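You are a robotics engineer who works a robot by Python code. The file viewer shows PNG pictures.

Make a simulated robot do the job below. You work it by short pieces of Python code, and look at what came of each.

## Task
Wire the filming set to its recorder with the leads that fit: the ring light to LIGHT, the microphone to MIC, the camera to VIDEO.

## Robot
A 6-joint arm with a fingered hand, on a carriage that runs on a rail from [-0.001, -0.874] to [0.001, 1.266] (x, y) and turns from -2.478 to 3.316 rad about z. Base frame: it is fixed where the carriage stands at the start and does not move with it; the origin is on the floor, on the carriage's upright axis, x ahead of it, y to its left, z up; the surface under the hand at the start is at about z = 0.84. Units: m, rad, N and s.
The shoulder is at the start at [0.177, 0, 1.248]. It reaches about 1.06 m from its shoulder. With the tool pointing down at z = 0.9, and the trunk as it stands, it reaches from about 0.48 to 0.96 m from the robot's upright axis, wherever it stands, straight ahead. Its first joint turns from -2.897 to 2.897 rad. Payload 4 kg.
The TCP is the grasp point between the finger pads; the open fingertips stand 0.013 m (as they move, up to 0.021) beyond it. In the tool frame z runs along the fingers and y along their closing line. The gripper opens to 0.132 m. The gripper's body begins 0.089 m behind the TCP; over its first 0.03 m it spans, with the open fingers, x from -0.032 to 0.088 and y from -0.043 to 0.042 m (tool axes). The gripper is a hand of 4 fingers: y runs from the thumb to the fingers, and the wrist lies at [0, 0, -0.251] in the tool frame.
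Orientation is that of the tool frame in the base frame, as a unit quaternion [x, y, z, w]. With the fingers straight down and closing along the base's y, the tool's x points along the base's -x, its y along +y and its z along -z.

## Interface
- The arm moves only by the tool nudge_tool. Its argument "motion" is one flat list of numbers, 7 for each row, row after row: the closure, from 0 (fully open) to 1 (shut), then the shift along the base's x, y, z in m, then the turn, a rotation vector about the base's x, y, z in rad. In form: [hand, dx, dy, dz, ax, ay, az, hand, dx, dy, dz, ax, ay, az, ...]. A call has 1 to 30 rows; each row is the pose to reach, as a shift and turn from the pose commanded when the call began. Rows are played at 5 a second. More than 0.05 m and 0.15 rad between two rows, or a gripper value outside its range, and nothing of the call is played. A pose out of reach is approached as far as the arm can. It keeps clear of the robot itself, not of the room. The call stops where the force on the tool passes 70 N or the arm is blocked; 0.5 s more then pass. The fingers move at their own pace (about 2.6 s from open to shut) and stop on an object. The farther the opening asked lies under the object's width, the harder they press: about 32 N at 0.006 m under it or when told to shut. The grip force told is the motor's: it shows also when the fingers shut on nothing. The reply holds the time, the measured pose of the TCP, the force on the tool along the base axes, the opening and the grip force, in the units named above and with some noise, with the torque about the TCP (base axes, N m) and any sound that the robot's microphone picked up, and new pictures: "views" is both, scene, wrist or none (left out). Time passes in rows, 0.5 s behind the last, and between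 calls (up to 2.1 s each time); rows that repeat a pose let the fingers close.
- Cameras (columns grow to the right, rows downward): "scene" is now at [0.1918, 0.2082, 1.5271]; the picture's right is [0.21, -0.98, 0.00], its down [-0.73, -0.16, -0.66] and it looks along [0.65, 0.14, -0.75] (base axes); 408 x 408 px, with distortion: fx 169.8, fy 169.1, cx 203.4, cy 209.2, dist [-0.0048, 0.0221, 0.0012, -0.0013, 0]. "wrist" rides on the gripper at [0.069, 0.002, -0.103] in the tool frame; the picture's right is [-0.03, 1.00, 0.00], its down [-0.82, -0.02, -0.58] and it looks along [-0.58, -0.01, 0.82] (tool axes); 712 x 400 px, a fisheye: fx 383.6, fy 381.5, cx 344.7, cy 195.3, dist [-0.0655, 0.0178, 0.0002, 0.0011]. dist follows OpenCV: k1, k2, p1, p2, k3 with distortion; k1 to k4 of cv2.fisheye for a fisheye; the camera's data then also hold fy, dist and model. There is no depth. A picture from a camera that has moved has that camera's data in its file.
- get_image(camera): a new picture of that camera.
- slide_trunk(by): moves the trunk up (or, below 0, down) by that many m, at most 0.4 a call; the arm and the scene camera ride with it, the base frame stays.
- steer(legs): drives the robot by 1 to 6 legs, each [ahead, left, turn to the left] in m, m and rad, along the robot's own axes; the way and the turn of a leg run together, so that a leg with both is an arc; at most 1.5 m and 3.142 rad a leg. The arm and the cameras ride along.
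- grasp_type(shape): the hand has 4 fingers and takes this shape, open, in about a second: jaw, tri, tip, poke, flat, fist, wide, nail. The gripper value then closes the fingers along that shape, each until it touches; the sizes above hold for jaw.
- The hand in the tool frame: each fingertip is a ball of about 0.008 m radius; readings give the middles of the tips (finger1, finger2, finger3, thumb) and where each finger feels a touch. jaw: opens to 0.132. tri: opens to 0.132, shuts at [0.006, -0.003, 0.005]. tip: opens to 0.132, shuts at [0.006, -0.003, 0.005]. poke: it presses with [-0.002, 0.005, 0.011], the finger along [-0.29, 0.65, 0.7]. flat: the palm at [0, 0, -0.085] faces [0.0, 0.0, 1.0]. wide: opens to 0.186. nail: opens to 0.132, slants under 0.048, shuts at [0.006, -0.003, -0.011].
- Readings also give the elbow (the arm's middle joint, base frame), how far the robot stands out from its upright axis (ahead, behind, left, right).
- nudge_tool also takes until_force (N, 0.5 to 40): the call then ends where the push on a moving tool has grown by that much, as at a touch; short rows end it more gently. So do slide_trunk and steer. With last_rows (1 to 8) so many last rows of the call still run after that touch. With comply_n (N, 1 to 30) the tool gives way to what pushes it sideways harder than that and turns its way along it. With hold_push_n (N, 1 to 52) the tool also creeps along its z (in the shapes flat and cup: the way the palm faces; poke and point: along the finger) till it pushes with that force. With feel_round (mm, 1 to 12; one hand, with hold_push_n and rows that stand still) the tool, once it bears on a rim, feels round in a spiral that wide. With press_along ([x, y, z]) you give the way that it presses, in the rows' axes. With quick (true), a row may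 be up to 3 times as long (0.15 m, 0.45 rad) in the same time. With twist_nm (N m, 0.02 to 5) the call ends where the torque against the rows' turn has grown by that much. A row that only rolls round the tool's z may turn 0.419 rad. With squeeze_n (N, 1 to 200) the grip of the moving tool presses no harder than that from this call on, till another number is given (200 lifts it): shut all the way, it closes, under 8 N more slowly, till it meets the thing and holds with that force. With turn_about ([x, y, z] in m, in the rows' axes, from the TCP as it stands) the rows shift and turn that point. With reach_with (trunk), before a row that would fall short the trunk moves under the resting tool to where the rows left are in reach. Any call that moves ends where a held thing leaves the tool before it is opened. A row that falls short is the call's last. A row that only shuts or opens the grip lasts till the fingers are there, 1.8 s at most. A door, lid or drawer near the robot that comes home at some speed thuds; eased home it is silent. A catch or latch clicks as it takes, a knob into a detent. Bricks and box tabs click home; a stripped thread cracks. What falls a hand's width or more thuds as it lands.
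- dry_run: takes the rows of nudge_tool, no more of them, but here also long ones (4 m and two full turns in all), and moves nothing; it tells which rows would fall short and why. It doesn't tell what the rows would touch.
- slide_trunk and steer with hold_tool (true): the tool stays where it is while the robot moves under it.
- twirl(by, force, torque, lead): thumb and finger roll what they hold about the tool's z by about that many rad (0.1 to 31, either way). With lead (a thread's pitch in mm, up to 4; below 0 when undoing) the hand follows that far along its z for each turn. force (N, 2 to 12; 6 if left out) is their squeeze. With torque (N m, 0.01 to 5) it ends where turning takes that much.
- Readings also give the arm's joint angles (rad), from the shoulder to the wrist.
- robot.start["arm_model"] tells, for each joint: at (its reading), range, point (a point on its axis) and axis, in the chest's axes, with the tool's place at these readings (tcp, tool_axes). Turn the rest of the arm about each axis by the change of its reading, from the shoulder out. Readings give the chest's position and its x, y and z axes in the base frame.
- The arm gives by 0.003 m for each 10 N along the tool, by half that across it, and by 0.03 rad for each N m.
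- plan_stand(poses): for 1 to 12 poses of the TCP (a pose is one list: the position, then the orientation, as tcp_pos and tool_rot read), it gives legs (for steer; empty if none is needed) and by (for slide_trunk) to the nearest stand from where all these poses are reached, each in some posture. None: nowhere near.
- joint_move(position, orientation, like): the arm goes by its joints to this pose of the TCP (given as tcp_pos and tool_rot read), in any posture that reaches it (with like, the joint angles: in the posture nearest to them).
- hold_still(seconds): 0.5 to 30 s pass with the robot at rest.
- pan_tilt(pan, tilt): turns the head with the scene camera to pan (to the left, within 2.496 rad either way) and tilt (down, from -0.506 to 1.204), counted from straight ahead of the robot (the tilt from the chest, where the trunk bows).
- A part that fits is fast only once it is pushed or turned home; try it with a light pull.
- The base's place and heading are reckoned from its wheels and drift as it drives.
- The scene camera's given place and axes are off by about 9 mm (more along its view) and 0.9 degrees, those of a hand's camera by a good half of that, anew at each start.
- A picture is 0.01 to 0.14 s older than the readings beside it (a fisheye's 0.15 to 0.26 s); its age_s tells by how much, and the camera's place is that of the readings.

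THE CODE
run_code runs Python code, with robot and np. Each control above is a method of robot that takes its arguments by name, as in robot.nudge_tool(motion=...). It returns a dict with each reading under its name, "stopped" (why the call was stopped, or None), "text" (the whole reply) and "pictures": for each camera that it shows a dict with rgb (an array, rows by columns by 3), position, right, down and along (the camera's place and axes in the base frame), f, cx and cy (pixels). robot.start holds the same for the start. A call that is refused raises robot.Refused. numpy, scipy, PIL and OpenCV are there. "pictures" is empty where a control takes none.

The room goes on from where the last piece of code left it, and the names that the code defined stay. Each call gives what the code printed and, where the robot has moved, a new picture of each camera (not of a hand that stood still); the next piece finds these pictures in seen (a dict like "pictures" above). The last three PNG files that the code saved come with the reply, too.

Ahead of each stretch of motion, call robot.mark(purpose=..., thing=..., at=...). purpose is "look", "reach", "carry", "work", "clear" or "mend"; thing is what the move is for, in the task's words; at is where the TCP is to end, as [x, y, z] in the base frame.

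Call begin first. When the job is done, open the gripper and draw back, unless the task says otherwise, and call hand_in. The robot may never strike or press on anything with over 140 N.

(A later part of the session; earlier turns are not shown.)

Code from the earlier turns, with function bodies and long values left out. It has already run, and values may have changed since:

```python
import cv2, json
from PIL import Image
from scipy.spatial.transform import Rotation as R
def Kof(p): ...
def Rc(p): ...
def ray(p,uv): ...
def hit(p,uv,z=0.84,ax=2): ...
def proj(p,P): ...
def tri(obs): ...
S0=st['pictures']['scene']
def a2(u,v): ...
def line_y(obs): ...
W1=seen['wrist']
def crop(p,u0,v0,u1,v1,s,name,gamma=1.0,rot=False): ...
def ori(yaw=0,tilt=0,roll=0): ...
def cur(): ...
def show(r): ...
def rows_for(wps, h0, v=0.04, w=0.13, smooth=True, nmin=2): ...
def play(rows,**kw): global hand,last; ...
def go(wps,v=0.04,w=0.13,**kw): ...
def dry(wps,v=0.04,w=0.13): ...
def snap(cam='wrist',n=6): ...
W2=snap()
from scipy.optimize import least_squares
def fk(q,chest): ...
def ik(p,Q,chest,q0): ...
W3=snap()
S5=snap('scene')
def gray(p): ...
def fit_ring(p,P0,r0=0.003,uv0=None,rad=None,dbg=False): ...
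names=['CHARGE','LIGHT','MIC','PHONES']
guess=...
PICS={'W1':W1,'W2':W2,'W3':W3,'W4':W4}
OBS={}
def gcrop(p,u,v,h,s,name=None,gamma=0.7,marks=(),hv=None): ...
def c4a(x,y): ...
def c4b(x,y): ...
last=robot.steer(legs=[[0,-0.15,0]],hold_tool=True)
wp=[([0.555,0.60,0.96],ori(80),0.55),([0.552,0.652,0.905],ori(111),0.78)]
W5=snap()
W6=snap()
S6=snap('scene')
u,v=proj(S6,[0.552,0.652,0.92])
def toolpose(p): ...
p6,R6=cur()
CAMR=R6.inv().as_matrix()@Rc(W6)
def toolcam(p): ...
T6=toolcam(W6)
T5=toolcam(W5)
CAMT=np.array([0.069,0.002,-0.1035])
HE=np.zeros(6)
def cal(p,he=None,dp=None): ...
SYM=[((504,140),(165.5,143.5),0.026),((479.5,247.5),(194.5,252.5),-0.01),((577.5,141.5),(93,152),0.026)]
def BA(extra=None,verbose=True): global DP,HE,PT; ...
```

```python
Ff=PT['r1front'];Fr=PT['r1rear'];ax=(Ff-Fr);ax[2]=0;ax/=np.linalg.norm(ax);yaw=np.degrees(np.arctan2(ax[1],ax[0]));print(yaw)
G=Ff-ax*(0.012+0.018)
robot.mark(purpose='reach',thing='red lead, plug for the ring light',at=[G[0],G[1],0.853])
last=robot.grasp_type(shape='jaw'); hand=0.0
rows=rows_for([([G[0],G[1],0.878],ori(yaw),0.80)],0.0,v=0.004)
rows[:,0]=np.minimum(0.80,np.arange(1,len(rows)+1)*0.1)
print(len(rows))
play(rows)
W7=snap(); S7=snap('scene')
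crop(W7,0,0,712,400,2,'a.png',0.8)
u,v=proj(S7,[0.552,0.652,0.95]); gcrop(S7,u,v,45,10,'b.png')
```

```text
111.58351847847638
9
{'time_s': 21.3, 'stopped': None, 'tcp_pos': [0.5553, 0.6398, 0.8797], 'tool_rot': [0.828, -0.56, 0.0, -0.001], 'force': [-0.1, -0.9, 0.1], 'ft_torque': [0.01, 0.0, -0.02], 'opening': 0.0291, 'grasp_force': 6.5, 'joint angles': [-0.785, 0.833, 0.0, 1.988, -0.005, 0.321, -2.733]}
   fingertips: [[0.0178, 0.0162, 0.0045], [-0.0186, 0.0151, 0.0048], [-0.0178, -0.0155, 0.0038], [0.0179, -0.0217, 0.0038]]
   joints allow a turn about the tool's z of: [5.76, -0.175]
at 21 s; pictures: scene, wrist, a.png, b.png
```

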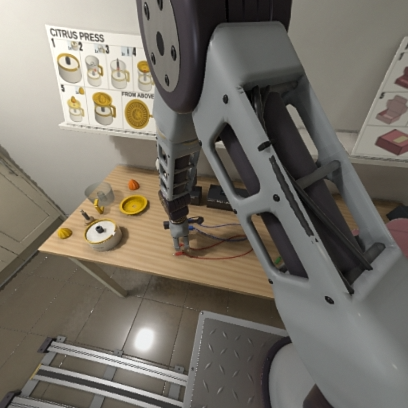

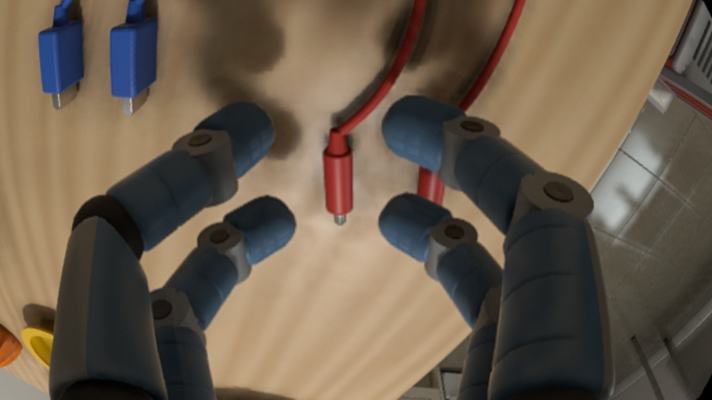

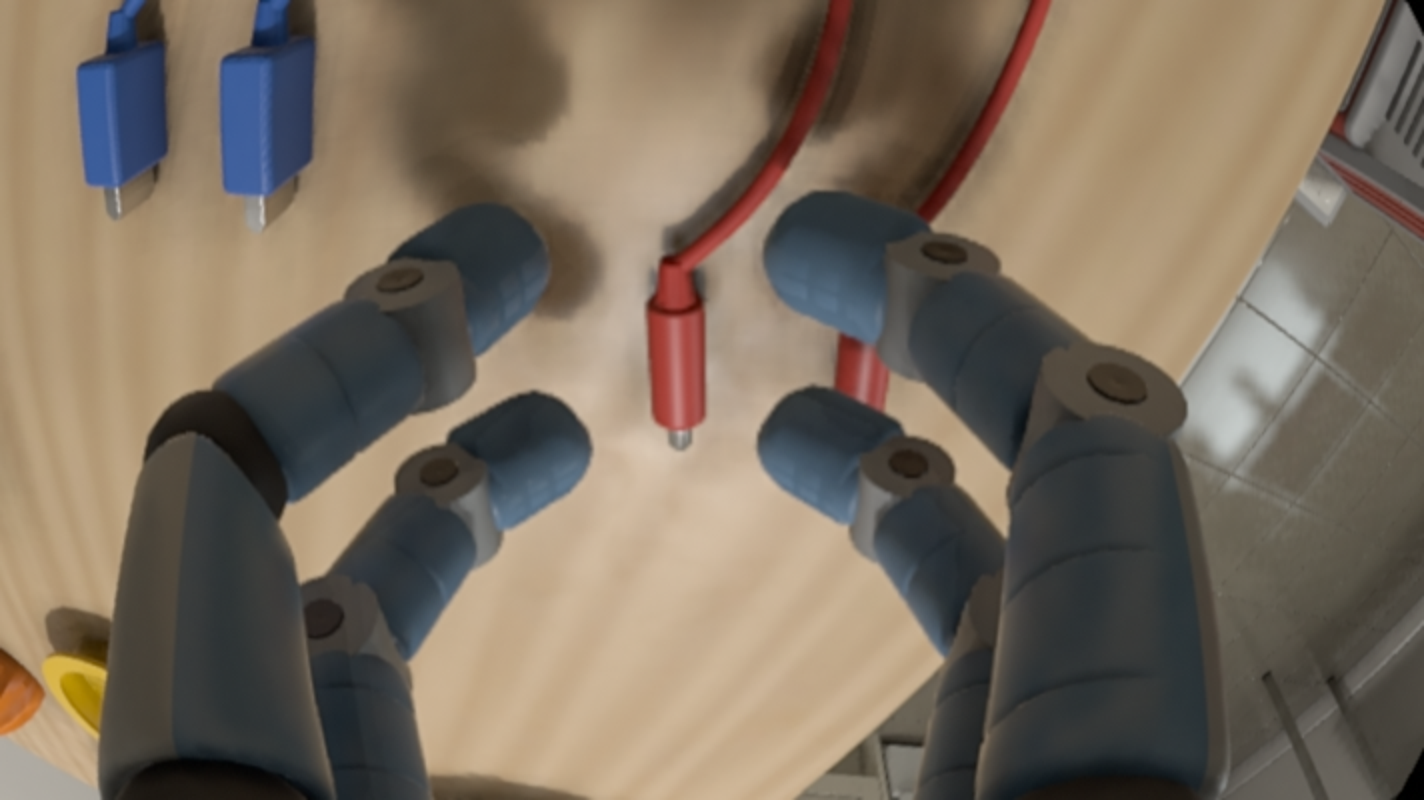

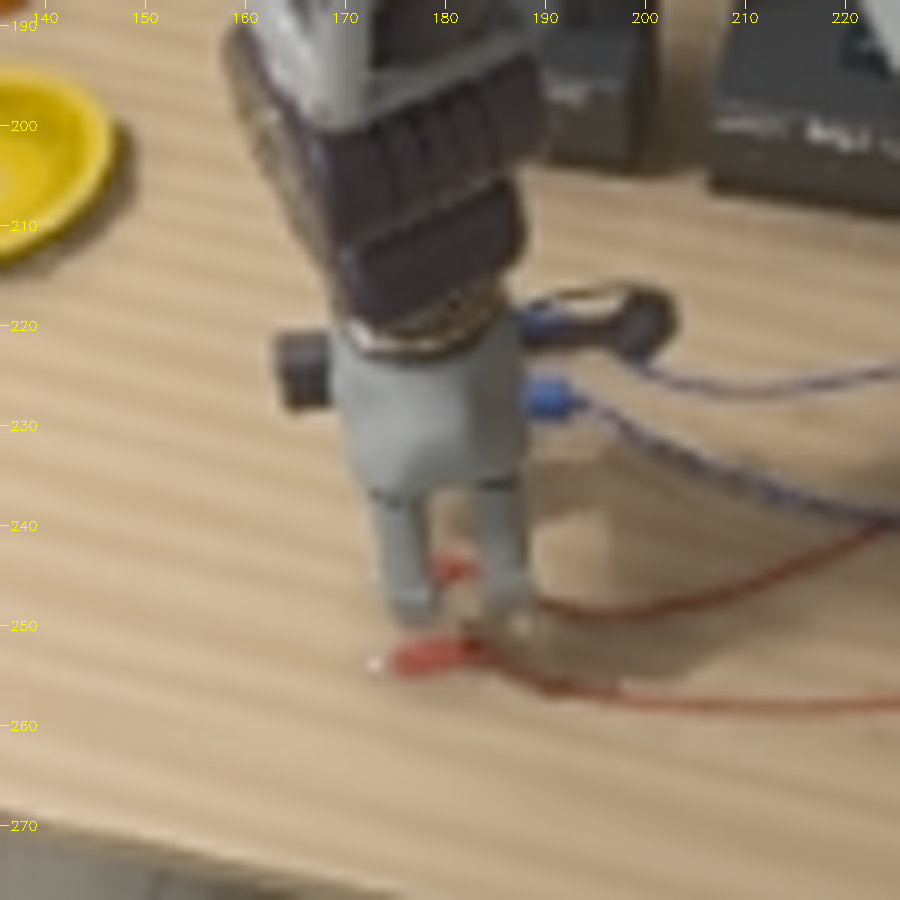

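```python
r=robot.get_image(camera='wrist'); print(r['text'])
W7=snap(); 
T7=cal(toolcam(W7))
print(proj(T7,last['fingertips']))
gcrop(W7,335,175,100,6,'a.png',0.8,marks=list(proj(T7,last['fingertips'])))
print(proj(cal(W7),[PT['r1front'],PT['r1rear']]))
```

```text
taken
[[387.092  137.1119]
 [379.5628 230.7917]
 [291.3803 231.9377]
 [259.3641 140.8513]]
[[336.9379 205.2215]
 [334.6768 149.7307]]
at 21 s; pictures: a.png
```

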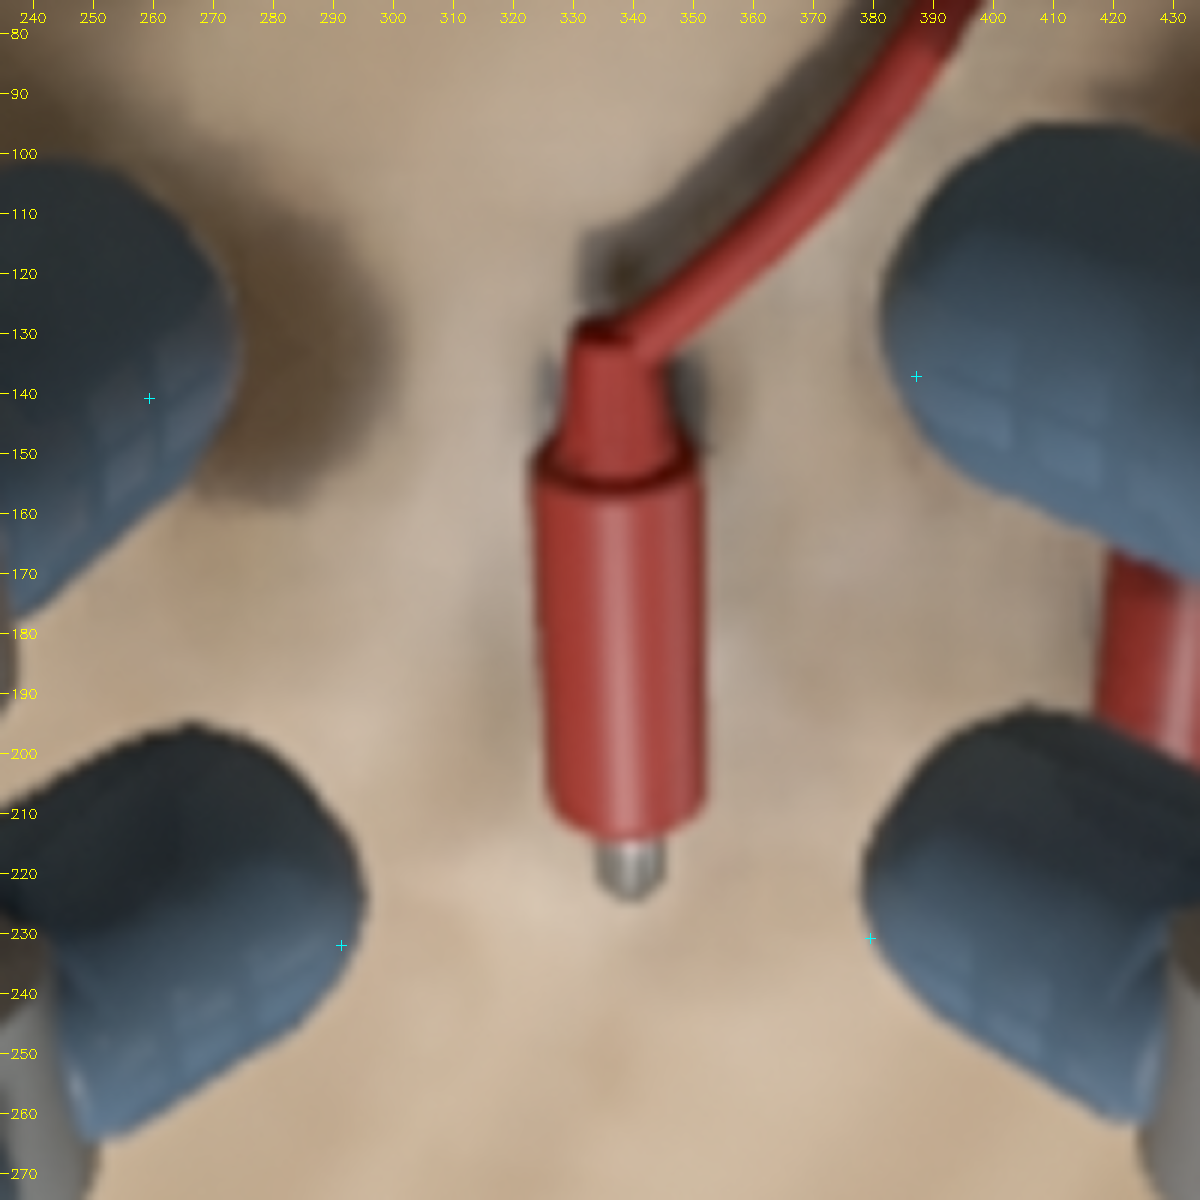

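```python
ps=[robot.get_image(camera='wrist') for i in range(6)]
print(ps[0].keys())
for q in ps: w=q['pictures']['wrist']; print(w['position'],w['along'],w['right'])
gcrop(W7,100,60,70,8,'a.png',0.8,hv=60)
```

```text
dict_keys(['stopped', 'text', 'taken', 'pictures'])
[0.5788 0.5746 0.9835] [-0.2005  0.5414 -0.8165] [-0.9377 -0.3476 -0.0003]
[0.5788 0.5746 0.9835] [-0.2005  0.5414 -0.8165] [-0.9377 -0.3476 -0.0003]
[0.5788 0.5746 0.9835] [-0.2005  0.5414 -0.8165] [-0.9377 -0.3476 -0.0003]
[0.5788 0.5746 0.9835] [-0.2005  0.5414 -0.8165] [-0.9377 -0.3476 -0.0003]
[0.5788 0.5746 0.9835] [-0.2005  0.5414 -0.8165] [-0.9377 -0.3476 -0.0003]
[0.5788 0.5746 0.9835] [-0.2005  0.5414 -0.8165] [-0.9377 -0.3476 -0.0003]
at 21 s; pictures: a.png
```

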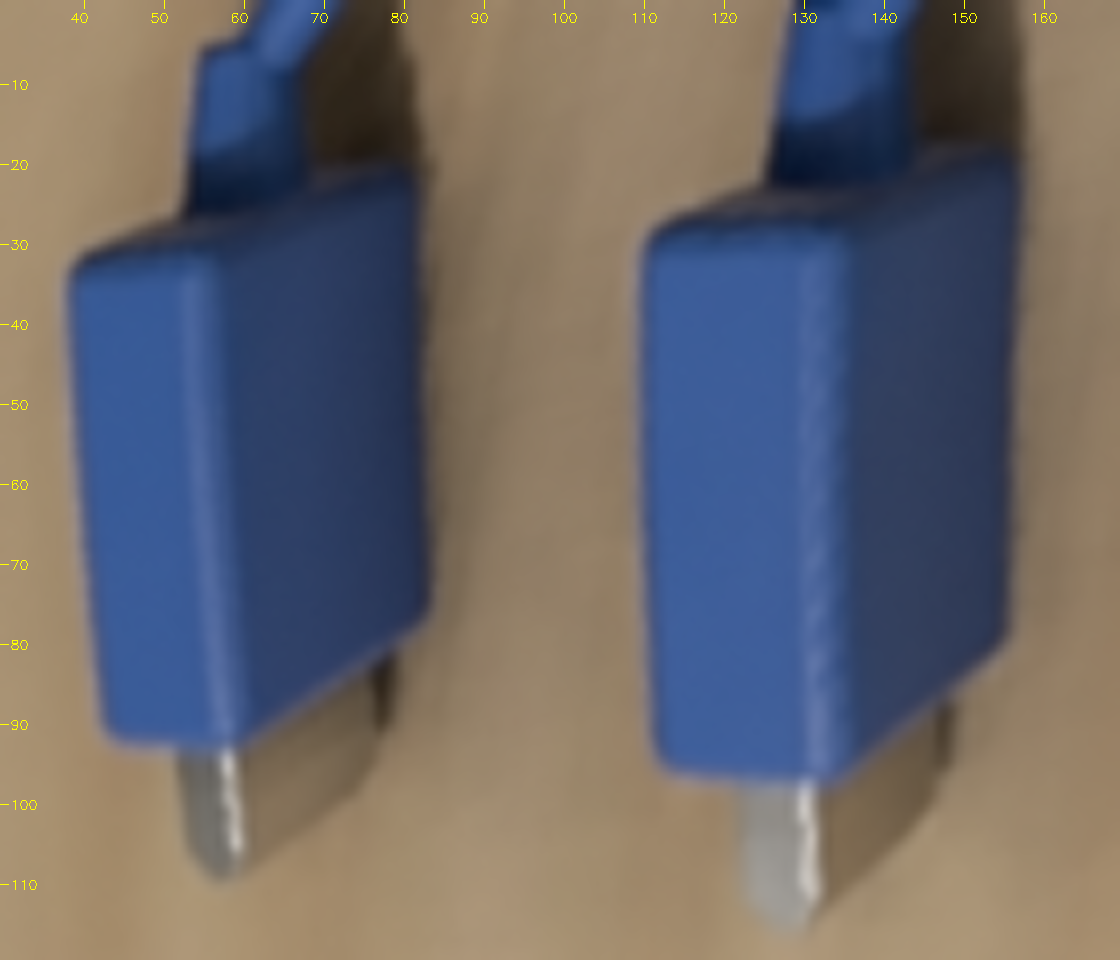

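```python
PICS['W7']=W7
for k,uv in dict(r1rear=(337.4,150.8),r1front=(339.0,206.8),Atff=(42.8,92.5),Atfn=(59.5,93),Abfn=(83.5,76.5),Atrf=(38,32),Abrn=(81.5,19.5),Btff=(111.5,96.3),Btfn=(134.5,97.7),Bbfn=(156,80),Btrf=(109.7,28.5),Bbrn=(157,17)).items(): OBS[k]['W7']=uv
BA(verbose=False)
def tool_of(p):
    Rt=R.from_matrix(Rc(p)@CAMR.T); return np.array(p['position'])-Rt.apply(CAMT),Rt
def in_tool(p,P):
    a,b=tool_of(p); return b.inv().apply(np.array(P)-a)
c=cal(W7); Ff=hit(c,(339.0,206.8),PT['r1front'][2]); Fr=hit(c,(337.4,150.8),PT['r1front'][2])
print(PT['r1front'],Ff,in_tool(W7,Ff),in_tool(W7,Fr),PT['Abfn'])
T7=cal(toolcam(W7)); print(hit(T7,(295.5,224),-0.018,0),hit(T7,(378,221),-0.018,0))
```

```text
HE [-0.0033  0.0026  0.001   0.0112  0.0025  0.002 ] sd [0.001  0.0007 0.0027 0.0041 0.0037 0.0029] rms 0.7765126726771298
[0.5438 0.6682 0.851 ] [0.5435 0.6682 0.851 ] [-0.0308  0.0003  0.0291] [-0.0038  0.0005  0.029 ] [0.6737 0.646  0.8442]
[-0.018  -0.0143  0.0017] [-0.018   0.0147  0.0027]
at 21 s; pictures: none, as the robot has not moved
```

```python
def line(d,n,h=None,rv=(0,0,0)):
    h=hand if h is None else h
    return np.array([[h,*(np.array(d)*(i+1)/n),*(np.array(rv)*(i+1)/n)] for i in range(n)])
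play(line([0,0,-0.036],12,0.80),until_force=2)
W8=snap(); print(tool_of(W8)[0])
T8=cal(toolcam(W8))
gcrop(W8,335,190,100,6,'a.png',0.8,marks=list(proj(T8,last['fingertips'])))
```

```text
{'time_s': 23.8, 'stopped': "stopped in row 10: the force on the tool changed by as much as was asked; the commanded pose now lies on the row's line, as far along as the tool got", 'tcp_pos': [0.5556, 0.6403, 0.8546], 'tool_rot': [0.828, -0.561, 0.0, 0.001], 'force': [-0.1, -0.5, 1.7], 'ft_torque': [-0.06, 0.04, 0.02], 'opening': 0.0264, 'grasp_force': 0.1, 'joint angles': [-0.785, 0.887, 0.0, 1.97, -0.007, 0.284, -2.731]}
   fingertips: [[0.0178, 0.021, 0.0056], [-0.0177, 0.0208, 0.0049], [-0.0185, -0.0218, 0.0046], [0.018, -0.0212, 0.0052]]
   joints allow a turn about the tool's z of: [5.76, -0.175]
   stopped in row 10: the force on the tool changed by as much as was asked; the commanded pose now lies on the row's line, as far along as the tool got
[0.5562 0.6405 0.8543]
at 24 s; pictures: scene, wrist, a.png
```

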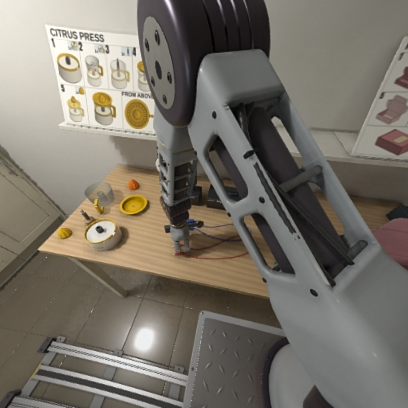

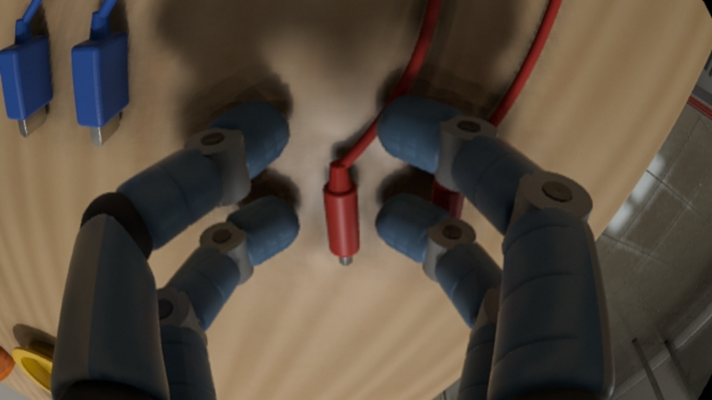

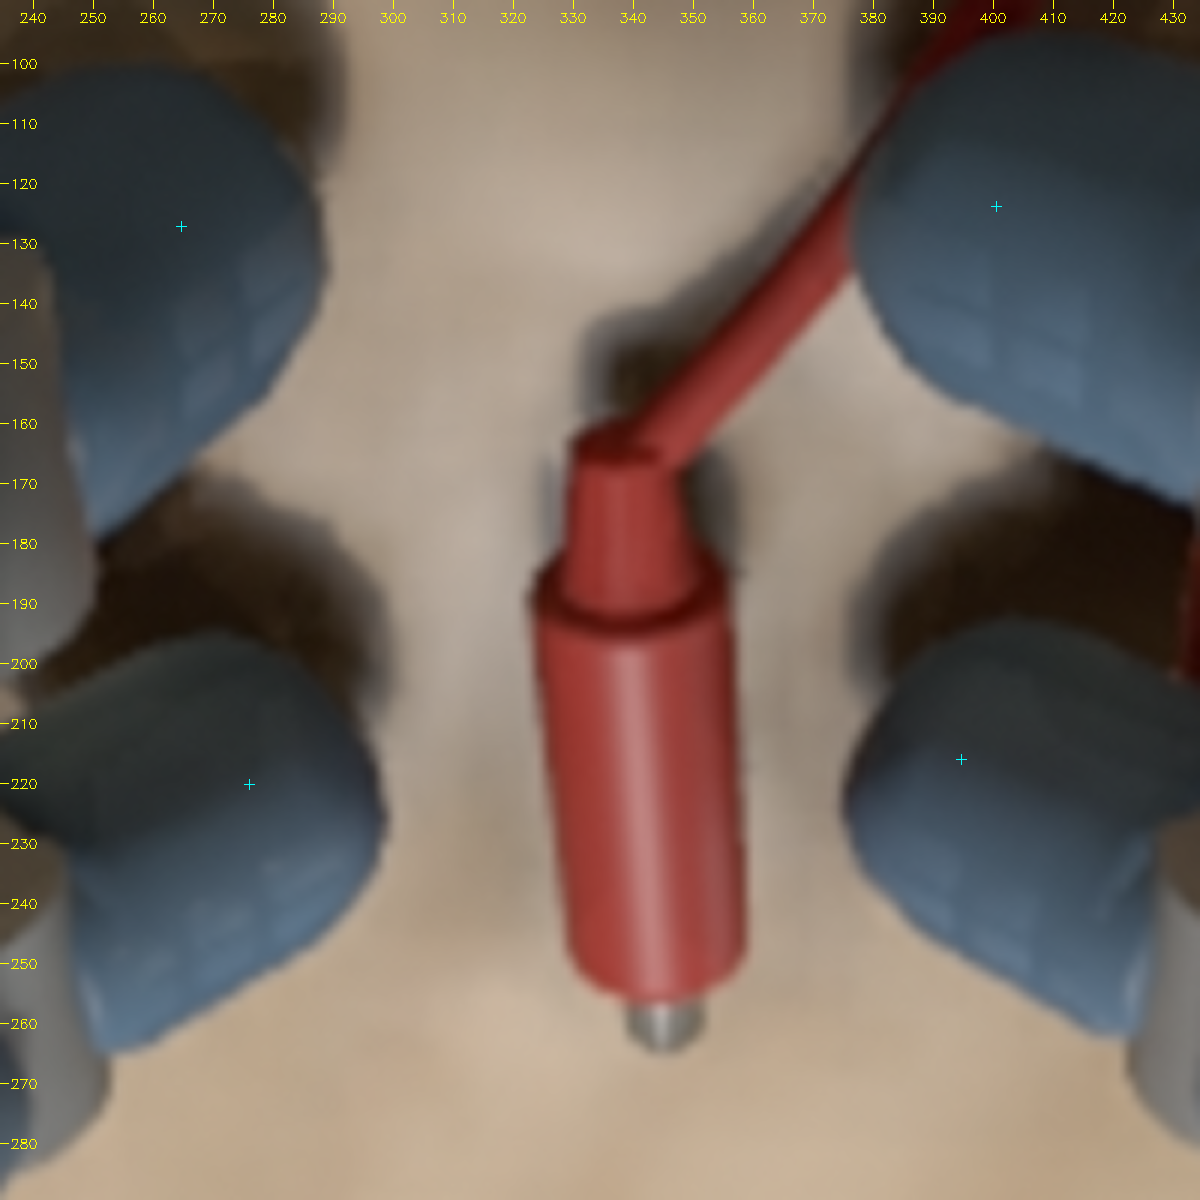

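```python
gcrop(W8,70,90,70,8,'a.png',0.7,hv=65,marks=list(proj(cal(W8),[PT[k] for k in PT if k[0] in 'AB'])))
```

```text
at 24 s; pictures: a.png
```

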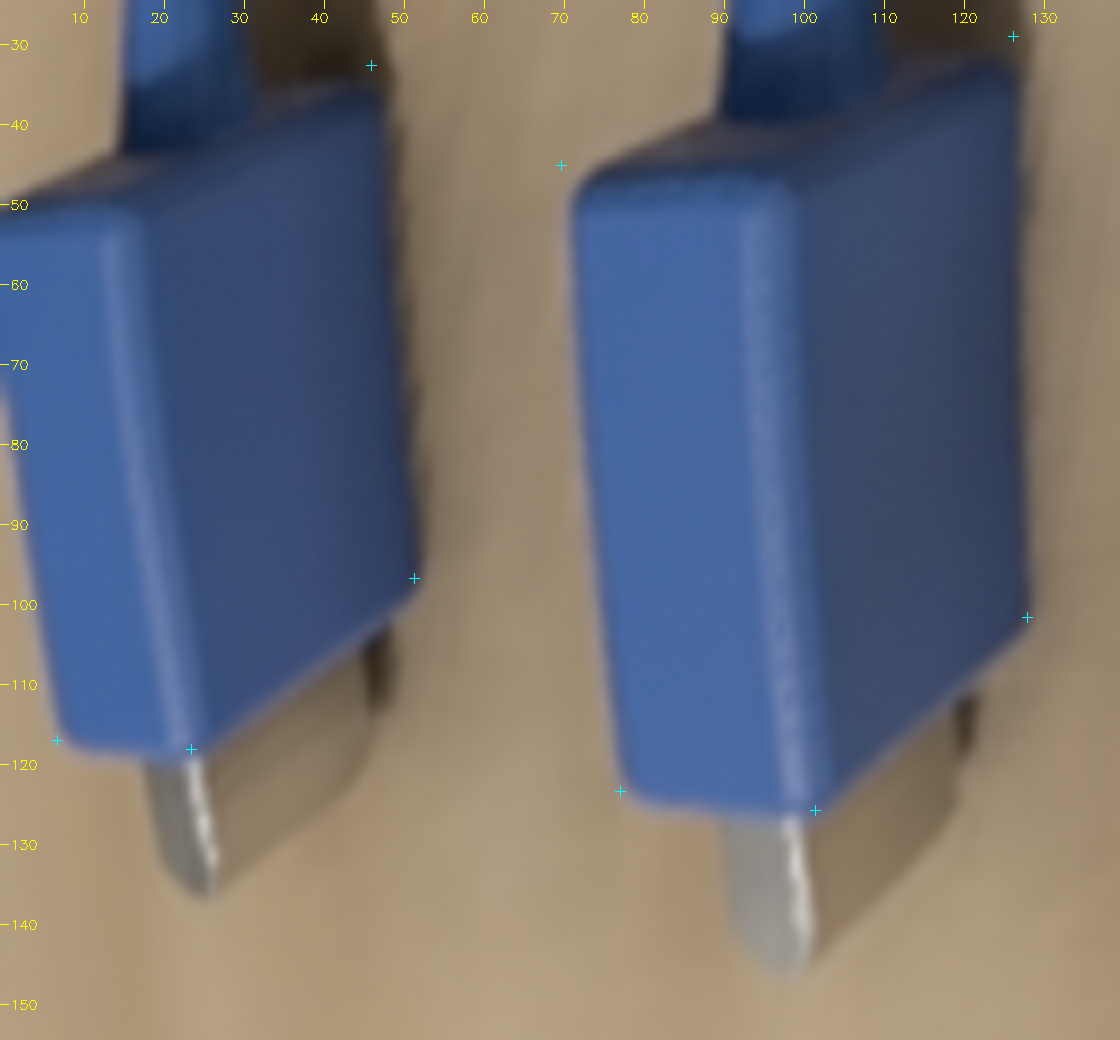

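```python
PICS['W8']=W8
for k,uv in dict(Atff=(7.7,118.3),Atfn=(25,119.5),Abfn=(52.5,98),Abrn=(47.3,34),Btff=(77.7,124.5),Btfn=(102,127),Bbfn=(128.5,103),Btrf=(70.7,46.5),Bbrn=(127,30.5)).items(): OBS[k]['W8']=uv
FT=np.array([[-0.018,-0.0132,0.005],[-0.018,0.0132,0.005],[0.018,-0.0132,0.005],[0.018,0.0132,0.005]]);FU=np.array([(299.3,226),(375,223),(289.5,133),(376,130)])
def extra(he,P):
    return [((proj(cal(toolcam(W8),he),FT)-FU)/[1.2,3]).ravel(),[(np.mean([P[k][2] for k in('Abfn','Abrn','Bbfn','Bbrn')])-0.8412)/0.001]]
BA(extra)
T8=cal(toolcam(W8));print(proj(T8,FT)-FU)
c=cal(W8); z=PT['r1front'][2]
print(in_tool(W8,hit(c,(344,247.5),z)),in_tool(W8,hit(c,(339.3,187.5),z)),32.6/383.6*np.linalg.norm(hit(c,(339.3,187.5),z)-c['position']))
```

```text
HE [-0.0023  0.0027  0.0039  0.0084  0.0011  0.0019] sd [0.0005 0.0005 0.0007 0.0028 0.0031 0.0023] rms 0.7244065164825866
CHARGE [0.7878 0.4321 0.8785] [[-0.1, 0.2], [-0.0, -0.0], [0.1, -0.1], [0.1, -0.3]]
LIGHT [0.7879 0.4729 0.8785] [[0.0, 0.1], [0.0, 0.0], [0.2, -0.1], [-0.2, 0.1]]
MIC [0.7881 0.5137 0.8785] [[0.0, -0.1], [-0.2, 0.2], [-0.0, -0.0], [0.0, 0.1]]
PHONES [0.7883 0.5545 0.8785] [[0.0, -0.4], [-0.1, -0.0], [0.4, 0.3], [-0.1, 0.1]]
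r1rear [0.5537 0.6432 0.8474] [[0.1, 0.6], [-0.1, 0.2], [0.0, -0.4]]
r1front [0.5438 0.6686 0.8473] [[-0.0, 0.5], [0.1, 0.4], [0.2, -0.5]]
r2rear [0.5173 0.63   0.8474] [[1.2, -0.3], [-0.1, -0.3]]
Atff [0.6862 0.6494 0.8586] [[0.4, -0.2], [0.0, 0.2], [0.3, 0.3], [-0.0, 0.3], [-0.0, -0.1]]
Atfn [0.6751 0.6474 0.8585] [[0.7, -0.1], [0.2, 0.8], [-0.2, 0.7], [0.4, 0.2], [-0.2, -0.2]]
Abfn [0.6743 0.6461 0.8408] [[-0.1, -0.1], [0.7, -0.3], [-0.0, 0.0], [-0.2, -0.1]]
Atrf [0.6894 0.6217 0.8599] [[0.1, -0.1], [-0.3, 0.0], [-0.1, 0.0]]
Abrn [0.6784 0.6195 0.8414] [[-0.5, -0.1], [-0.3, -0.4], [0.2, 0.3], [-0.3, 0.0]]
Btff [0.6463 0.6423 0.8587] [[-0.1, -0.1], [-0.0, 0.3], [0.2, 0.1], [0.0, -0.1], [0.3, 0.1]]
Btfn [0.6351 0.64   0.8594] [[-0.2, -0.2], [0.2, -0.2], [-0.0, 0.3], [-0.1, -0.0], [0.2, 0.1]]
Bbfn [0.6348 0.639  0.8412] [[0.1, 0.0], [0.5, -0.2], [-0.5, -0.1], [0.2, -0.1]]
Btrf [0.6501 0.615  0.8601] [[-0.2, 0.0], [-0.3, -0.4], [0.0, -0.0], [-0.1, 0.2]]
Bbrn [0.6393 0.6125 0.8416] [[-1.8, -0.1], [-0.6, -1.1], [-0.1, 0.4], [-0.0, 0.0]]
[[ 0.0725 -1.6093]
 [-0.7299  0.2231]
 [-0.2552 -0.9206]
 [ 0.6461  0.0175]]
[-0.0312  0.0023  0.007 ] [-0.0039  0.0013  0.007 ] 0.010867834615291552
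at 24 s; pictures: none, as the robot has not moved
```

```python
robot.mark(purpose='reach',thing='red lead, plug for the ring light',at=[0.5556,0.6403,0.8546])
play([[0.88,0,0,0,0,0,0],[1,0,0,0,0,0,0],[1,0,0,0,0,0,0]])
W9=snap()
gcrop(W9,335,190,100,6,'a.png',0.8)
```

```text
{'time_s': 29.8, 'stopped': None, 'tcp_pos': [0.5555, 0.6394, 0.8548], 'tool_rot': [0.829, -0.56, 0.0, -0.001], 'force': [0.5, 0.5, 3.1], 'ft_torque': [0.05, 0.01, 0.0], 'opening': 0.0093, 'grasp_force': 32.2, 'joint angles': [-0.784, 0.883, 0.0, 1.972, 0.0, 0.283, -2.74]}
   mean force: [-0.03, 0.03, 3.19]
   fingertips: [[0.017, 0.0041, 0.0001], [-0.0184, 0.0077, 0.0025], [-0.0189, -0.008, 0.0035], [0.0183, -0.0051, 0.0019]]
   touch: [-, [-0.0201, 0.0049, 0.008], [-0.0181, -0.005, 0.0078], -]
   joints allow a turn about the tool's z of: [5.76, -0.175]
at 32 s; pictures: scene, wrist, a.png
```

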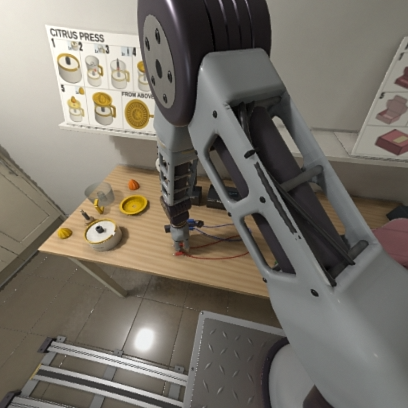

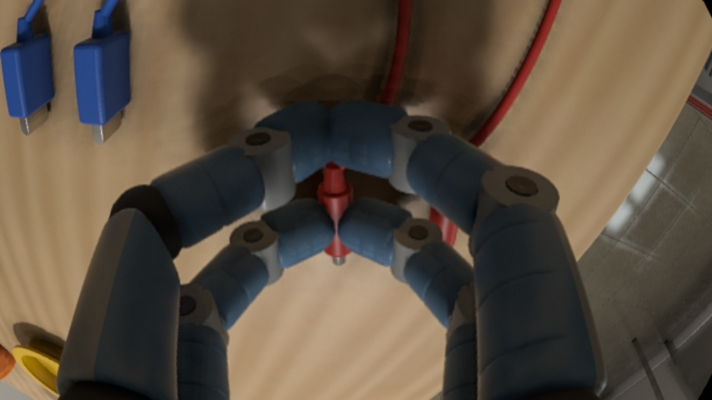

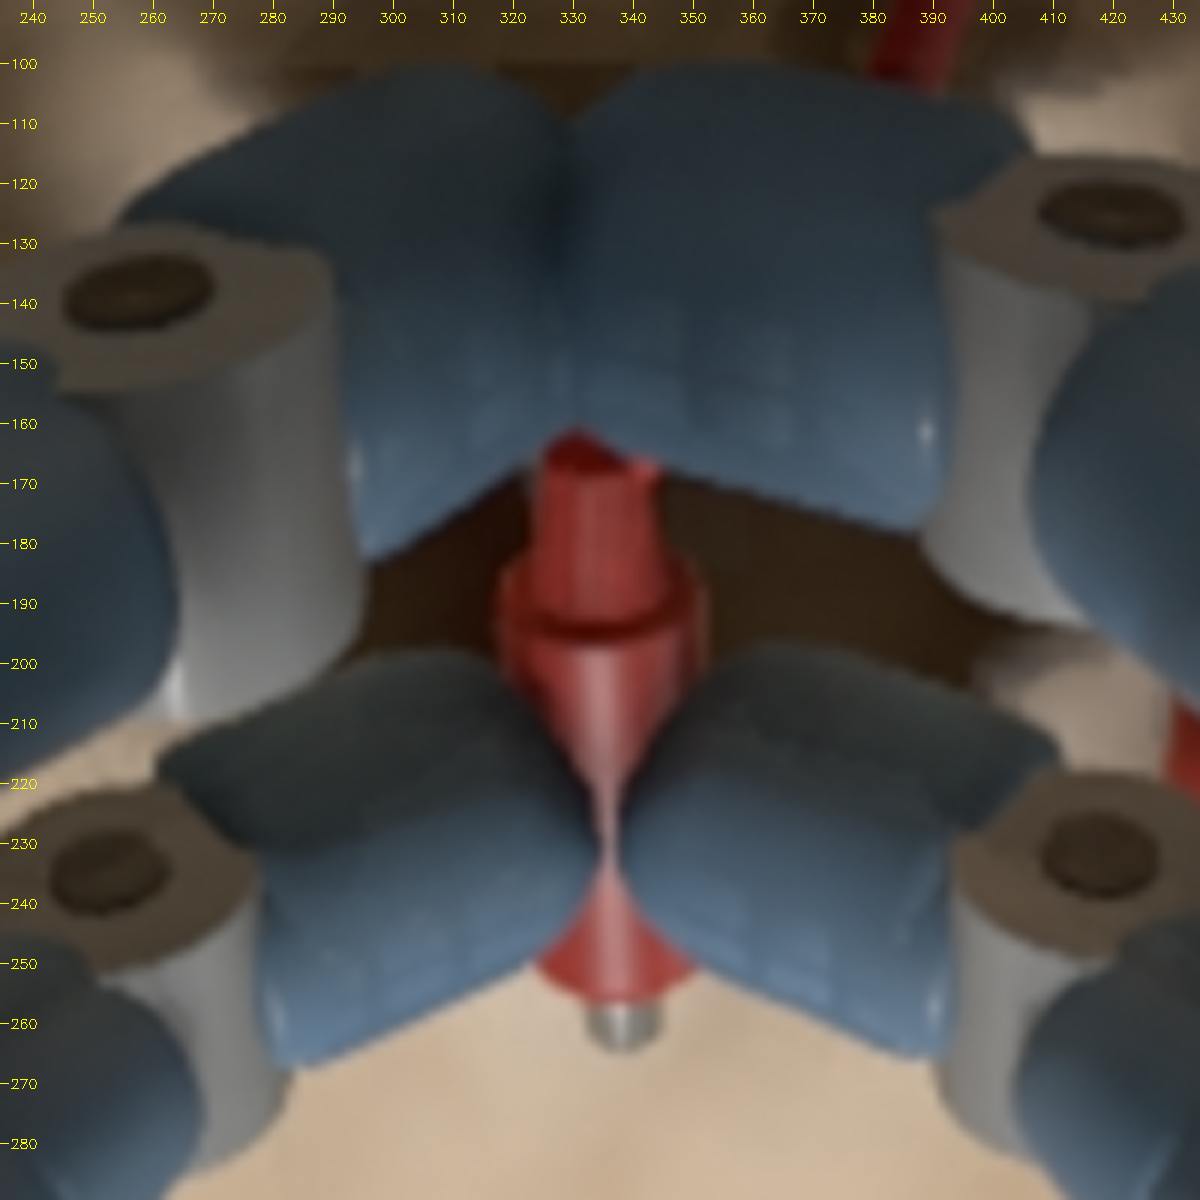

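```python
robot.mark(purpose='carry',thing='red lead, plug for the ring light',at=[0.555,0.64,0.89])
play([[1,0,0,z,0,0,0] for z in (0.003,0.008,0.016,0.026,0.035)])
W10=snap()
gcrop(W10,335,190,100,6,'a.png',0.8)
S10=snap('scene');u,v=proj(S10,[0.552,0.652,0.88]); gcrop(S10,u,v,30,14,'b.png')
```

```text
{'time_s': 34.3, 'stopped': None, 'tcp_pos': [0.5558, 0.6387, 0.8905], 'tool_rot': [0.829, -0.56, 0.0, -0.001], 'force': [0.3, -0.3, 0.1], 'ft_torque': [0.0, 0.0, 0.02], 'opening': 0.0092, 'grasp_force': 31.4, 'joint angles': [-0.785, 0.806, 0.0, 1.993, -0.005, 0.339, -2.733]}
   fingertips: [[0.017, 0.0041, 0.0001], [-0.0184, 0.0077, 0.0025], [-0.0189, -0.008, 0.0035], [0.0183, -0.0051, 0.0019]]
   touch: [-, [-0.0196, 0.0052, 0.0084], [-0.0184, -0.0048, 0.0086], -]
   joints allow a turn about the tool's z of: [5.76, -0.175]
at 40 s; pictures: scene, wrist, a.png, b.png
```

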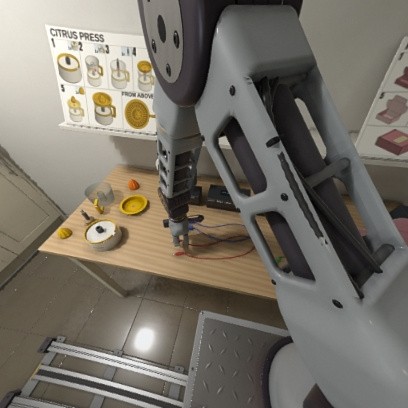

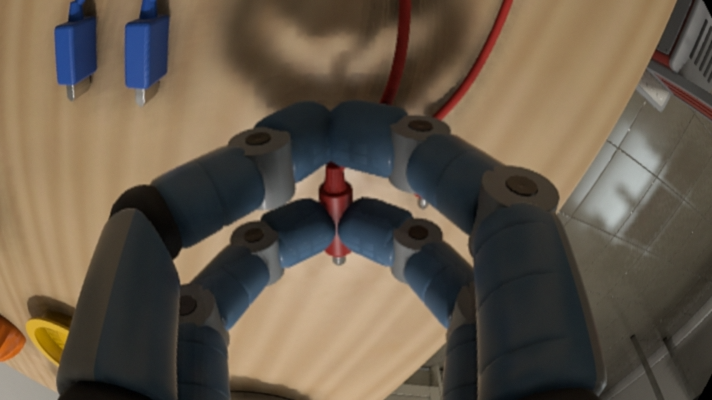

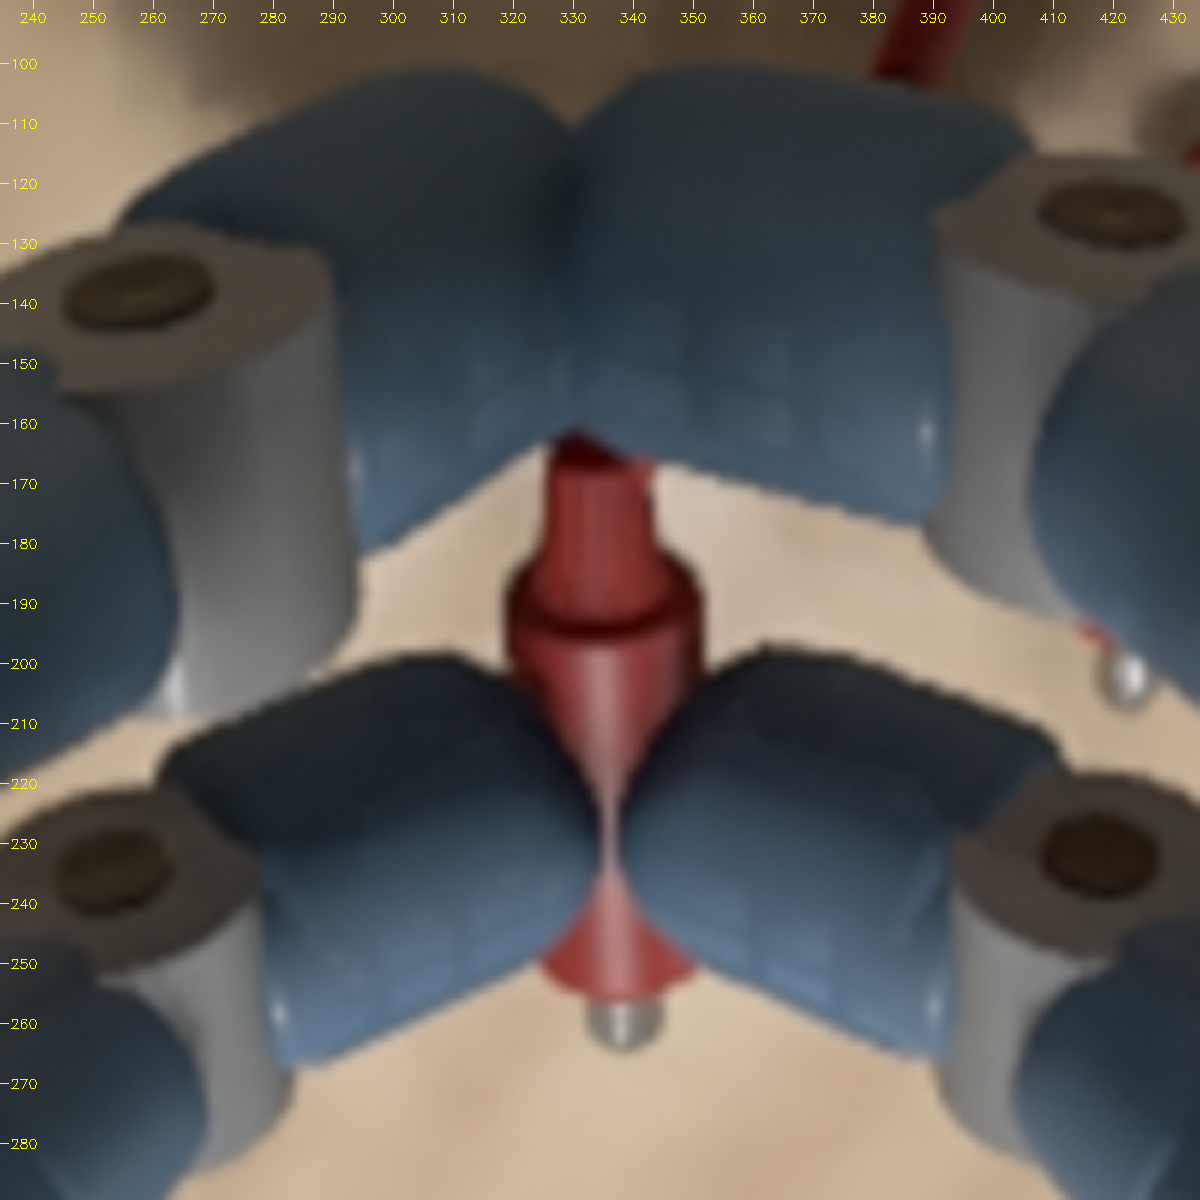

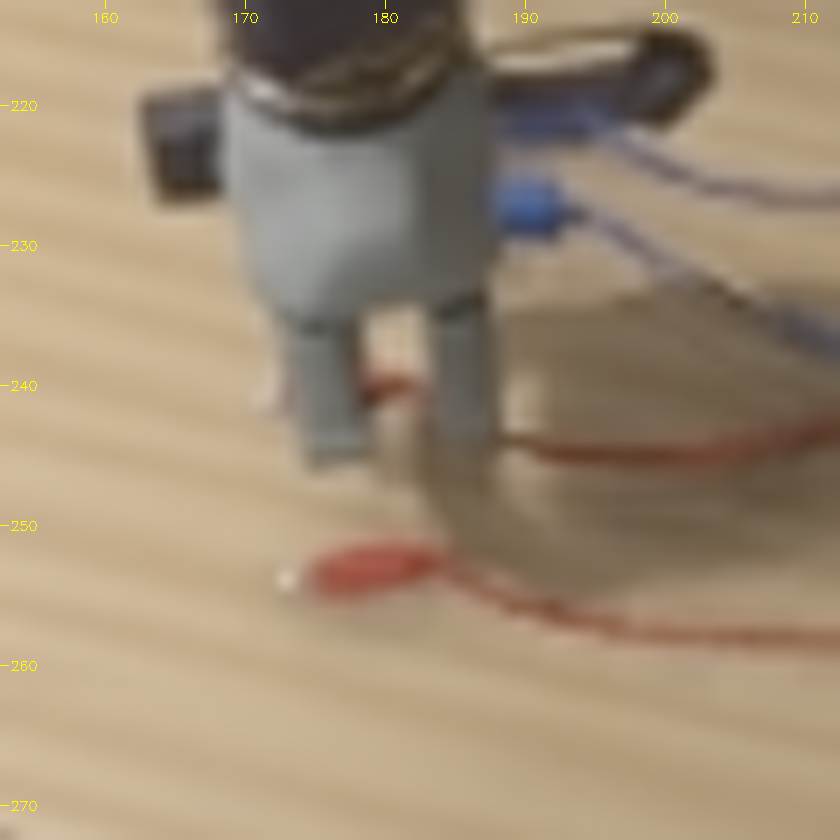

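```python
def up(im,H): 
    return cv2.copyMakeBorder(im,0,H-im.shape[0],0,0,cv2.BORDER_CONSTANT)
a=gcrop(W1,660,200,52,6,hv=75,gamma=0.6); b=gcrop(W2,660,285,52,4,hv=115,gamma=0.6); c=gcrop(W3,660,300,52,4,hv=100,gamma=0.6)
H=max(x.shape[0] for x in(a,b,c)); Image.fromarray(np.hstack([up(x,H) for x in(a,b,c)])).save('a.png')
a=gcrop(S0,122,172,26,13,hv=30);b=gcrop(S5,205,183,26,13,hv=30);Image.fromarray(np.hstack([a,b])).save('b.png')
```

```text
at 40 s; pictures: a.png, b.png
```

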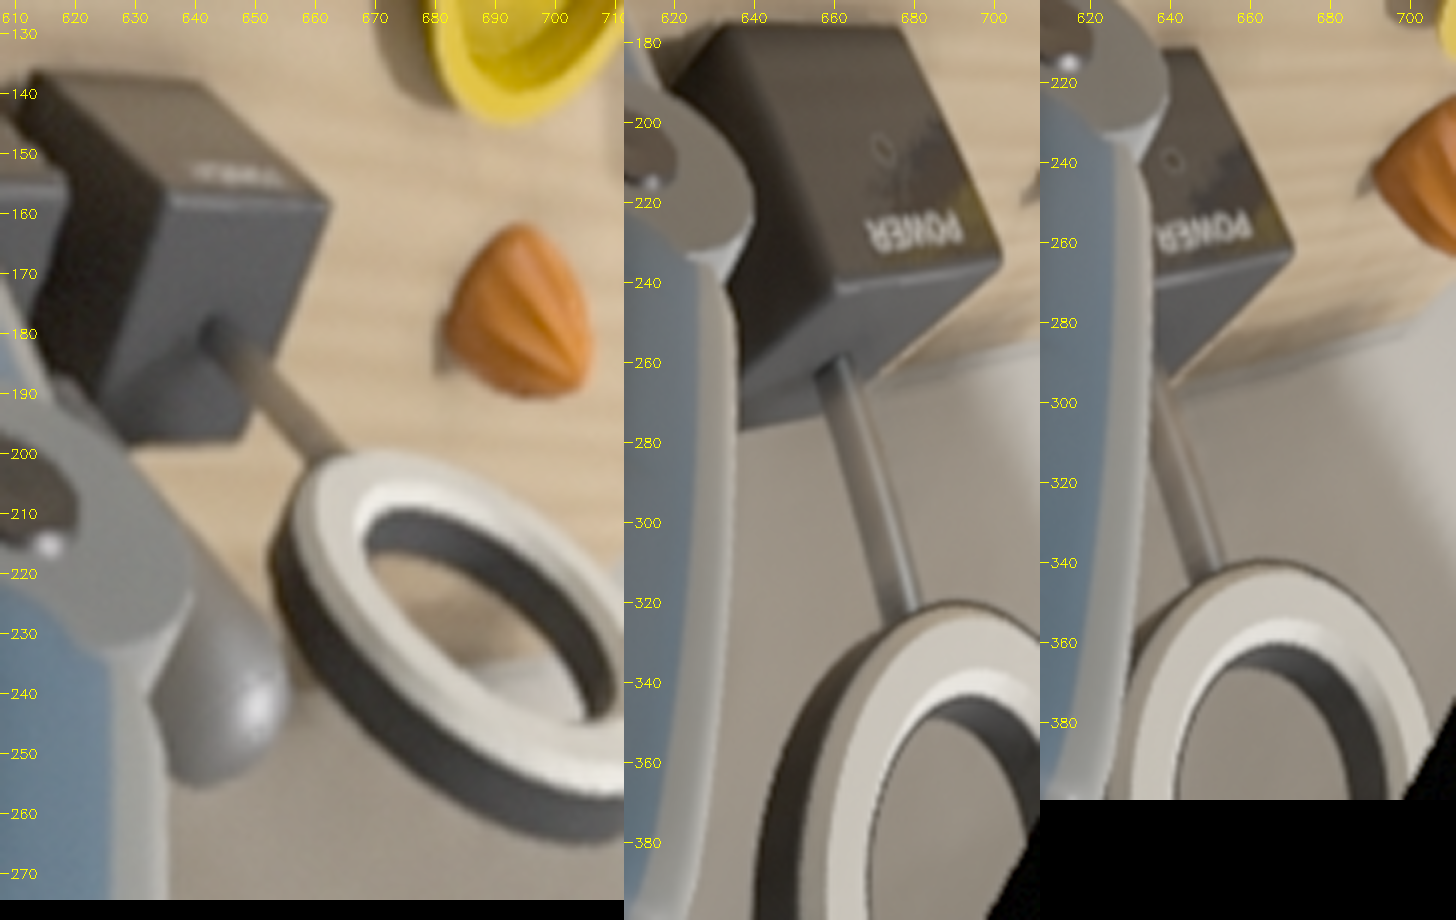

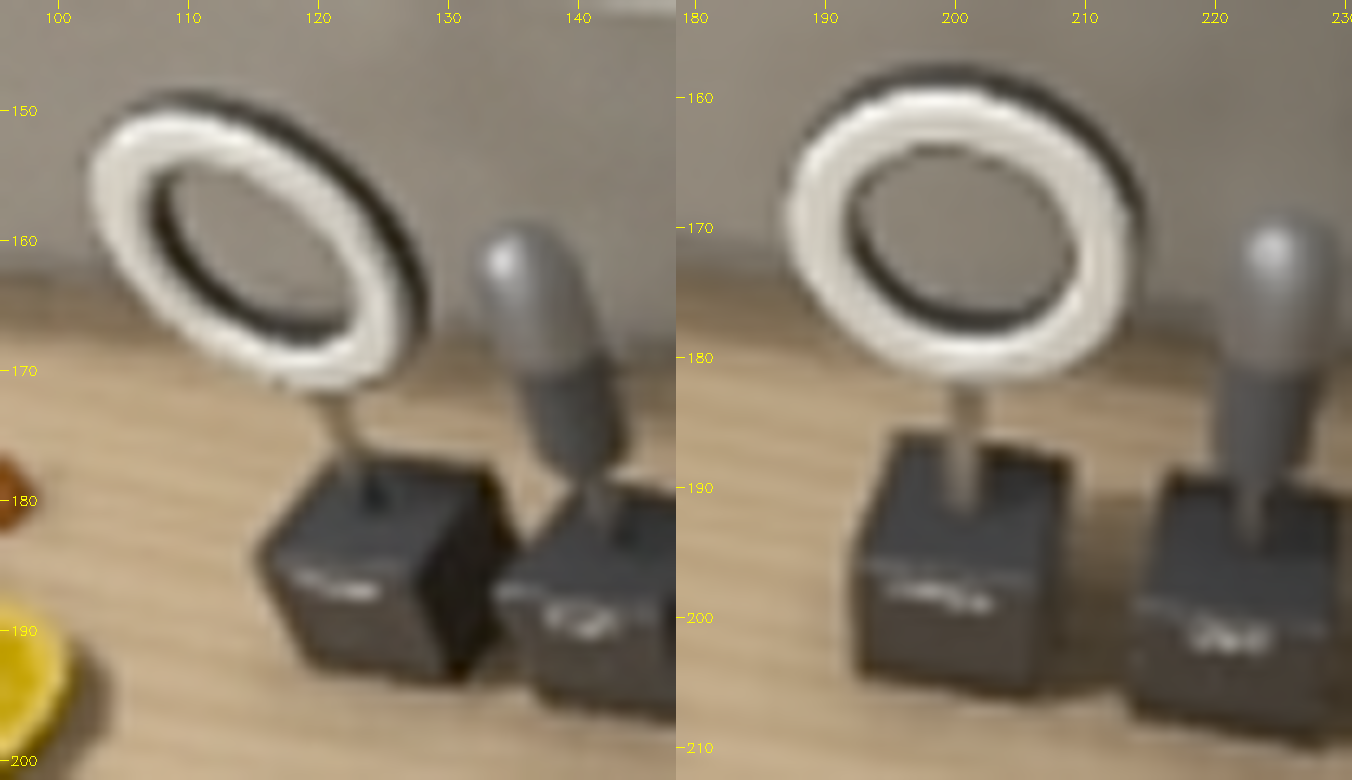

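```python
c1,c2,c3=[cal(PICS[k],HE,DP[k]) for k in('W1','W2','W3')]
for nm,o in dict(tfr=[(c1,(634.7,157.7)),(c2,(660.5,241.5))],tfl=[(c1,(662.7,159)),(c2,(702.5,234)),(c3,(671.5,263))],bfr=[(c1,(613,136)),(c2,(633,175.5))],bfl=[(c1,(640.5,138)),(c2,(676,176)),(c3,(646.5,211.5))],
  pole=[(c1,(643,179.5)),(c2,(659.5,261.5))],tbl=[(c1,(647.5,198))]).items():
    if len(o)>1: print(nm,tri(o))
print('socket',hit(c2,(672,207),0.789,0),hit(c3,(640.5,239.5),0.789,0))
# ring: inner front edge (white/dark boundary) circle fit
pts1=[(668.5,213),(672,209.7),(680,209.3),(690,214),(700,223),(707,233),(710,241),(708,244.7),(700,244.5),(690,240),(678,229.5),(671,220.5)]
pts2=[(668,390),(670,370),(676,354),(684,345.5),(694,343),(705,347)]
pts3=[(641,390),(645,376),(653,364.5),(666,360.2),(680,365.5),(690,379),(694,395)]
def f(x):
    r=[]
    for c,ps in((c1,pts1),(c2,pts2),(c3,pts3)):
        P=hit(c,np.array(ps),x[0],0); r+=list(np.linalg.norm(P[:,1:]-x[1:3],axis=1)-x[3])
    return r
s=least_squares(f,[0.82,0.78,1.0,0.035]);print(s.x,np.std(s.fun))
# hand block in scene pictures
a,b=tool_of(W10)
for P in ([-0.035,0,-0.138],[-0.035,0.03,-0.1],[-0.056,0,-0.138],[-0.056,0,-0.16],[0.069,0,-0.103],[-0.018,0.059,-0.051],[-0.0407,0,0.007]): print(P,proj(S10,a+b.apply(P)))
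```

```text
tfr (array([0.792 , 0.7264, 0.9089]), [array([ 0.5, -0.2]), array([-1.1,  0.1])])
tfl (array([0.7921, 0.7975, 0.9087]), [array([ 0.3, -0.1]), array([-0.2,  0.4]), array([-0.3, -0.3])])
bfr (array([0.7907, 0.7261, 0.8441]), [array([ 0.1, -0. ]), array([-0.1,  0. ])])
bfl (array([0.7902, 0.7952, 0.844 ]), [array([-0.,  0.]), array([ 0.2, -0.4]), array([-0.2,  0.3])])
pole (array([0.8276, 0.7594, 0.9127]), [array([-0.1,  0. ]), array([ 0.2, -0. ])])
socket [0.789  0.7608 0.8795] [0.789  0.7619 0.8782]
[0.8226 0.7628 1.0329 0.0376] 0.001969071186610158
[-0.035, 0, -0.138] [172.8098 222.2878]
[-0.035, 0.03, -0.1] [174.6629 235.5597]
[-0.056, 0, -0.138] [166.6555 223.0902]
[-0.056, 0, -0.16] [165.5911 219.1502]
[0.069, 0, -0.103] [202.6058 224.3098]
[-0.018, 0.059, -0.051] [181.5235 248.9818]
[-0.0407, 0, 0.007] [176.1737 243.8257]
at 40 s; pictures: none, as the robot has not moved
```

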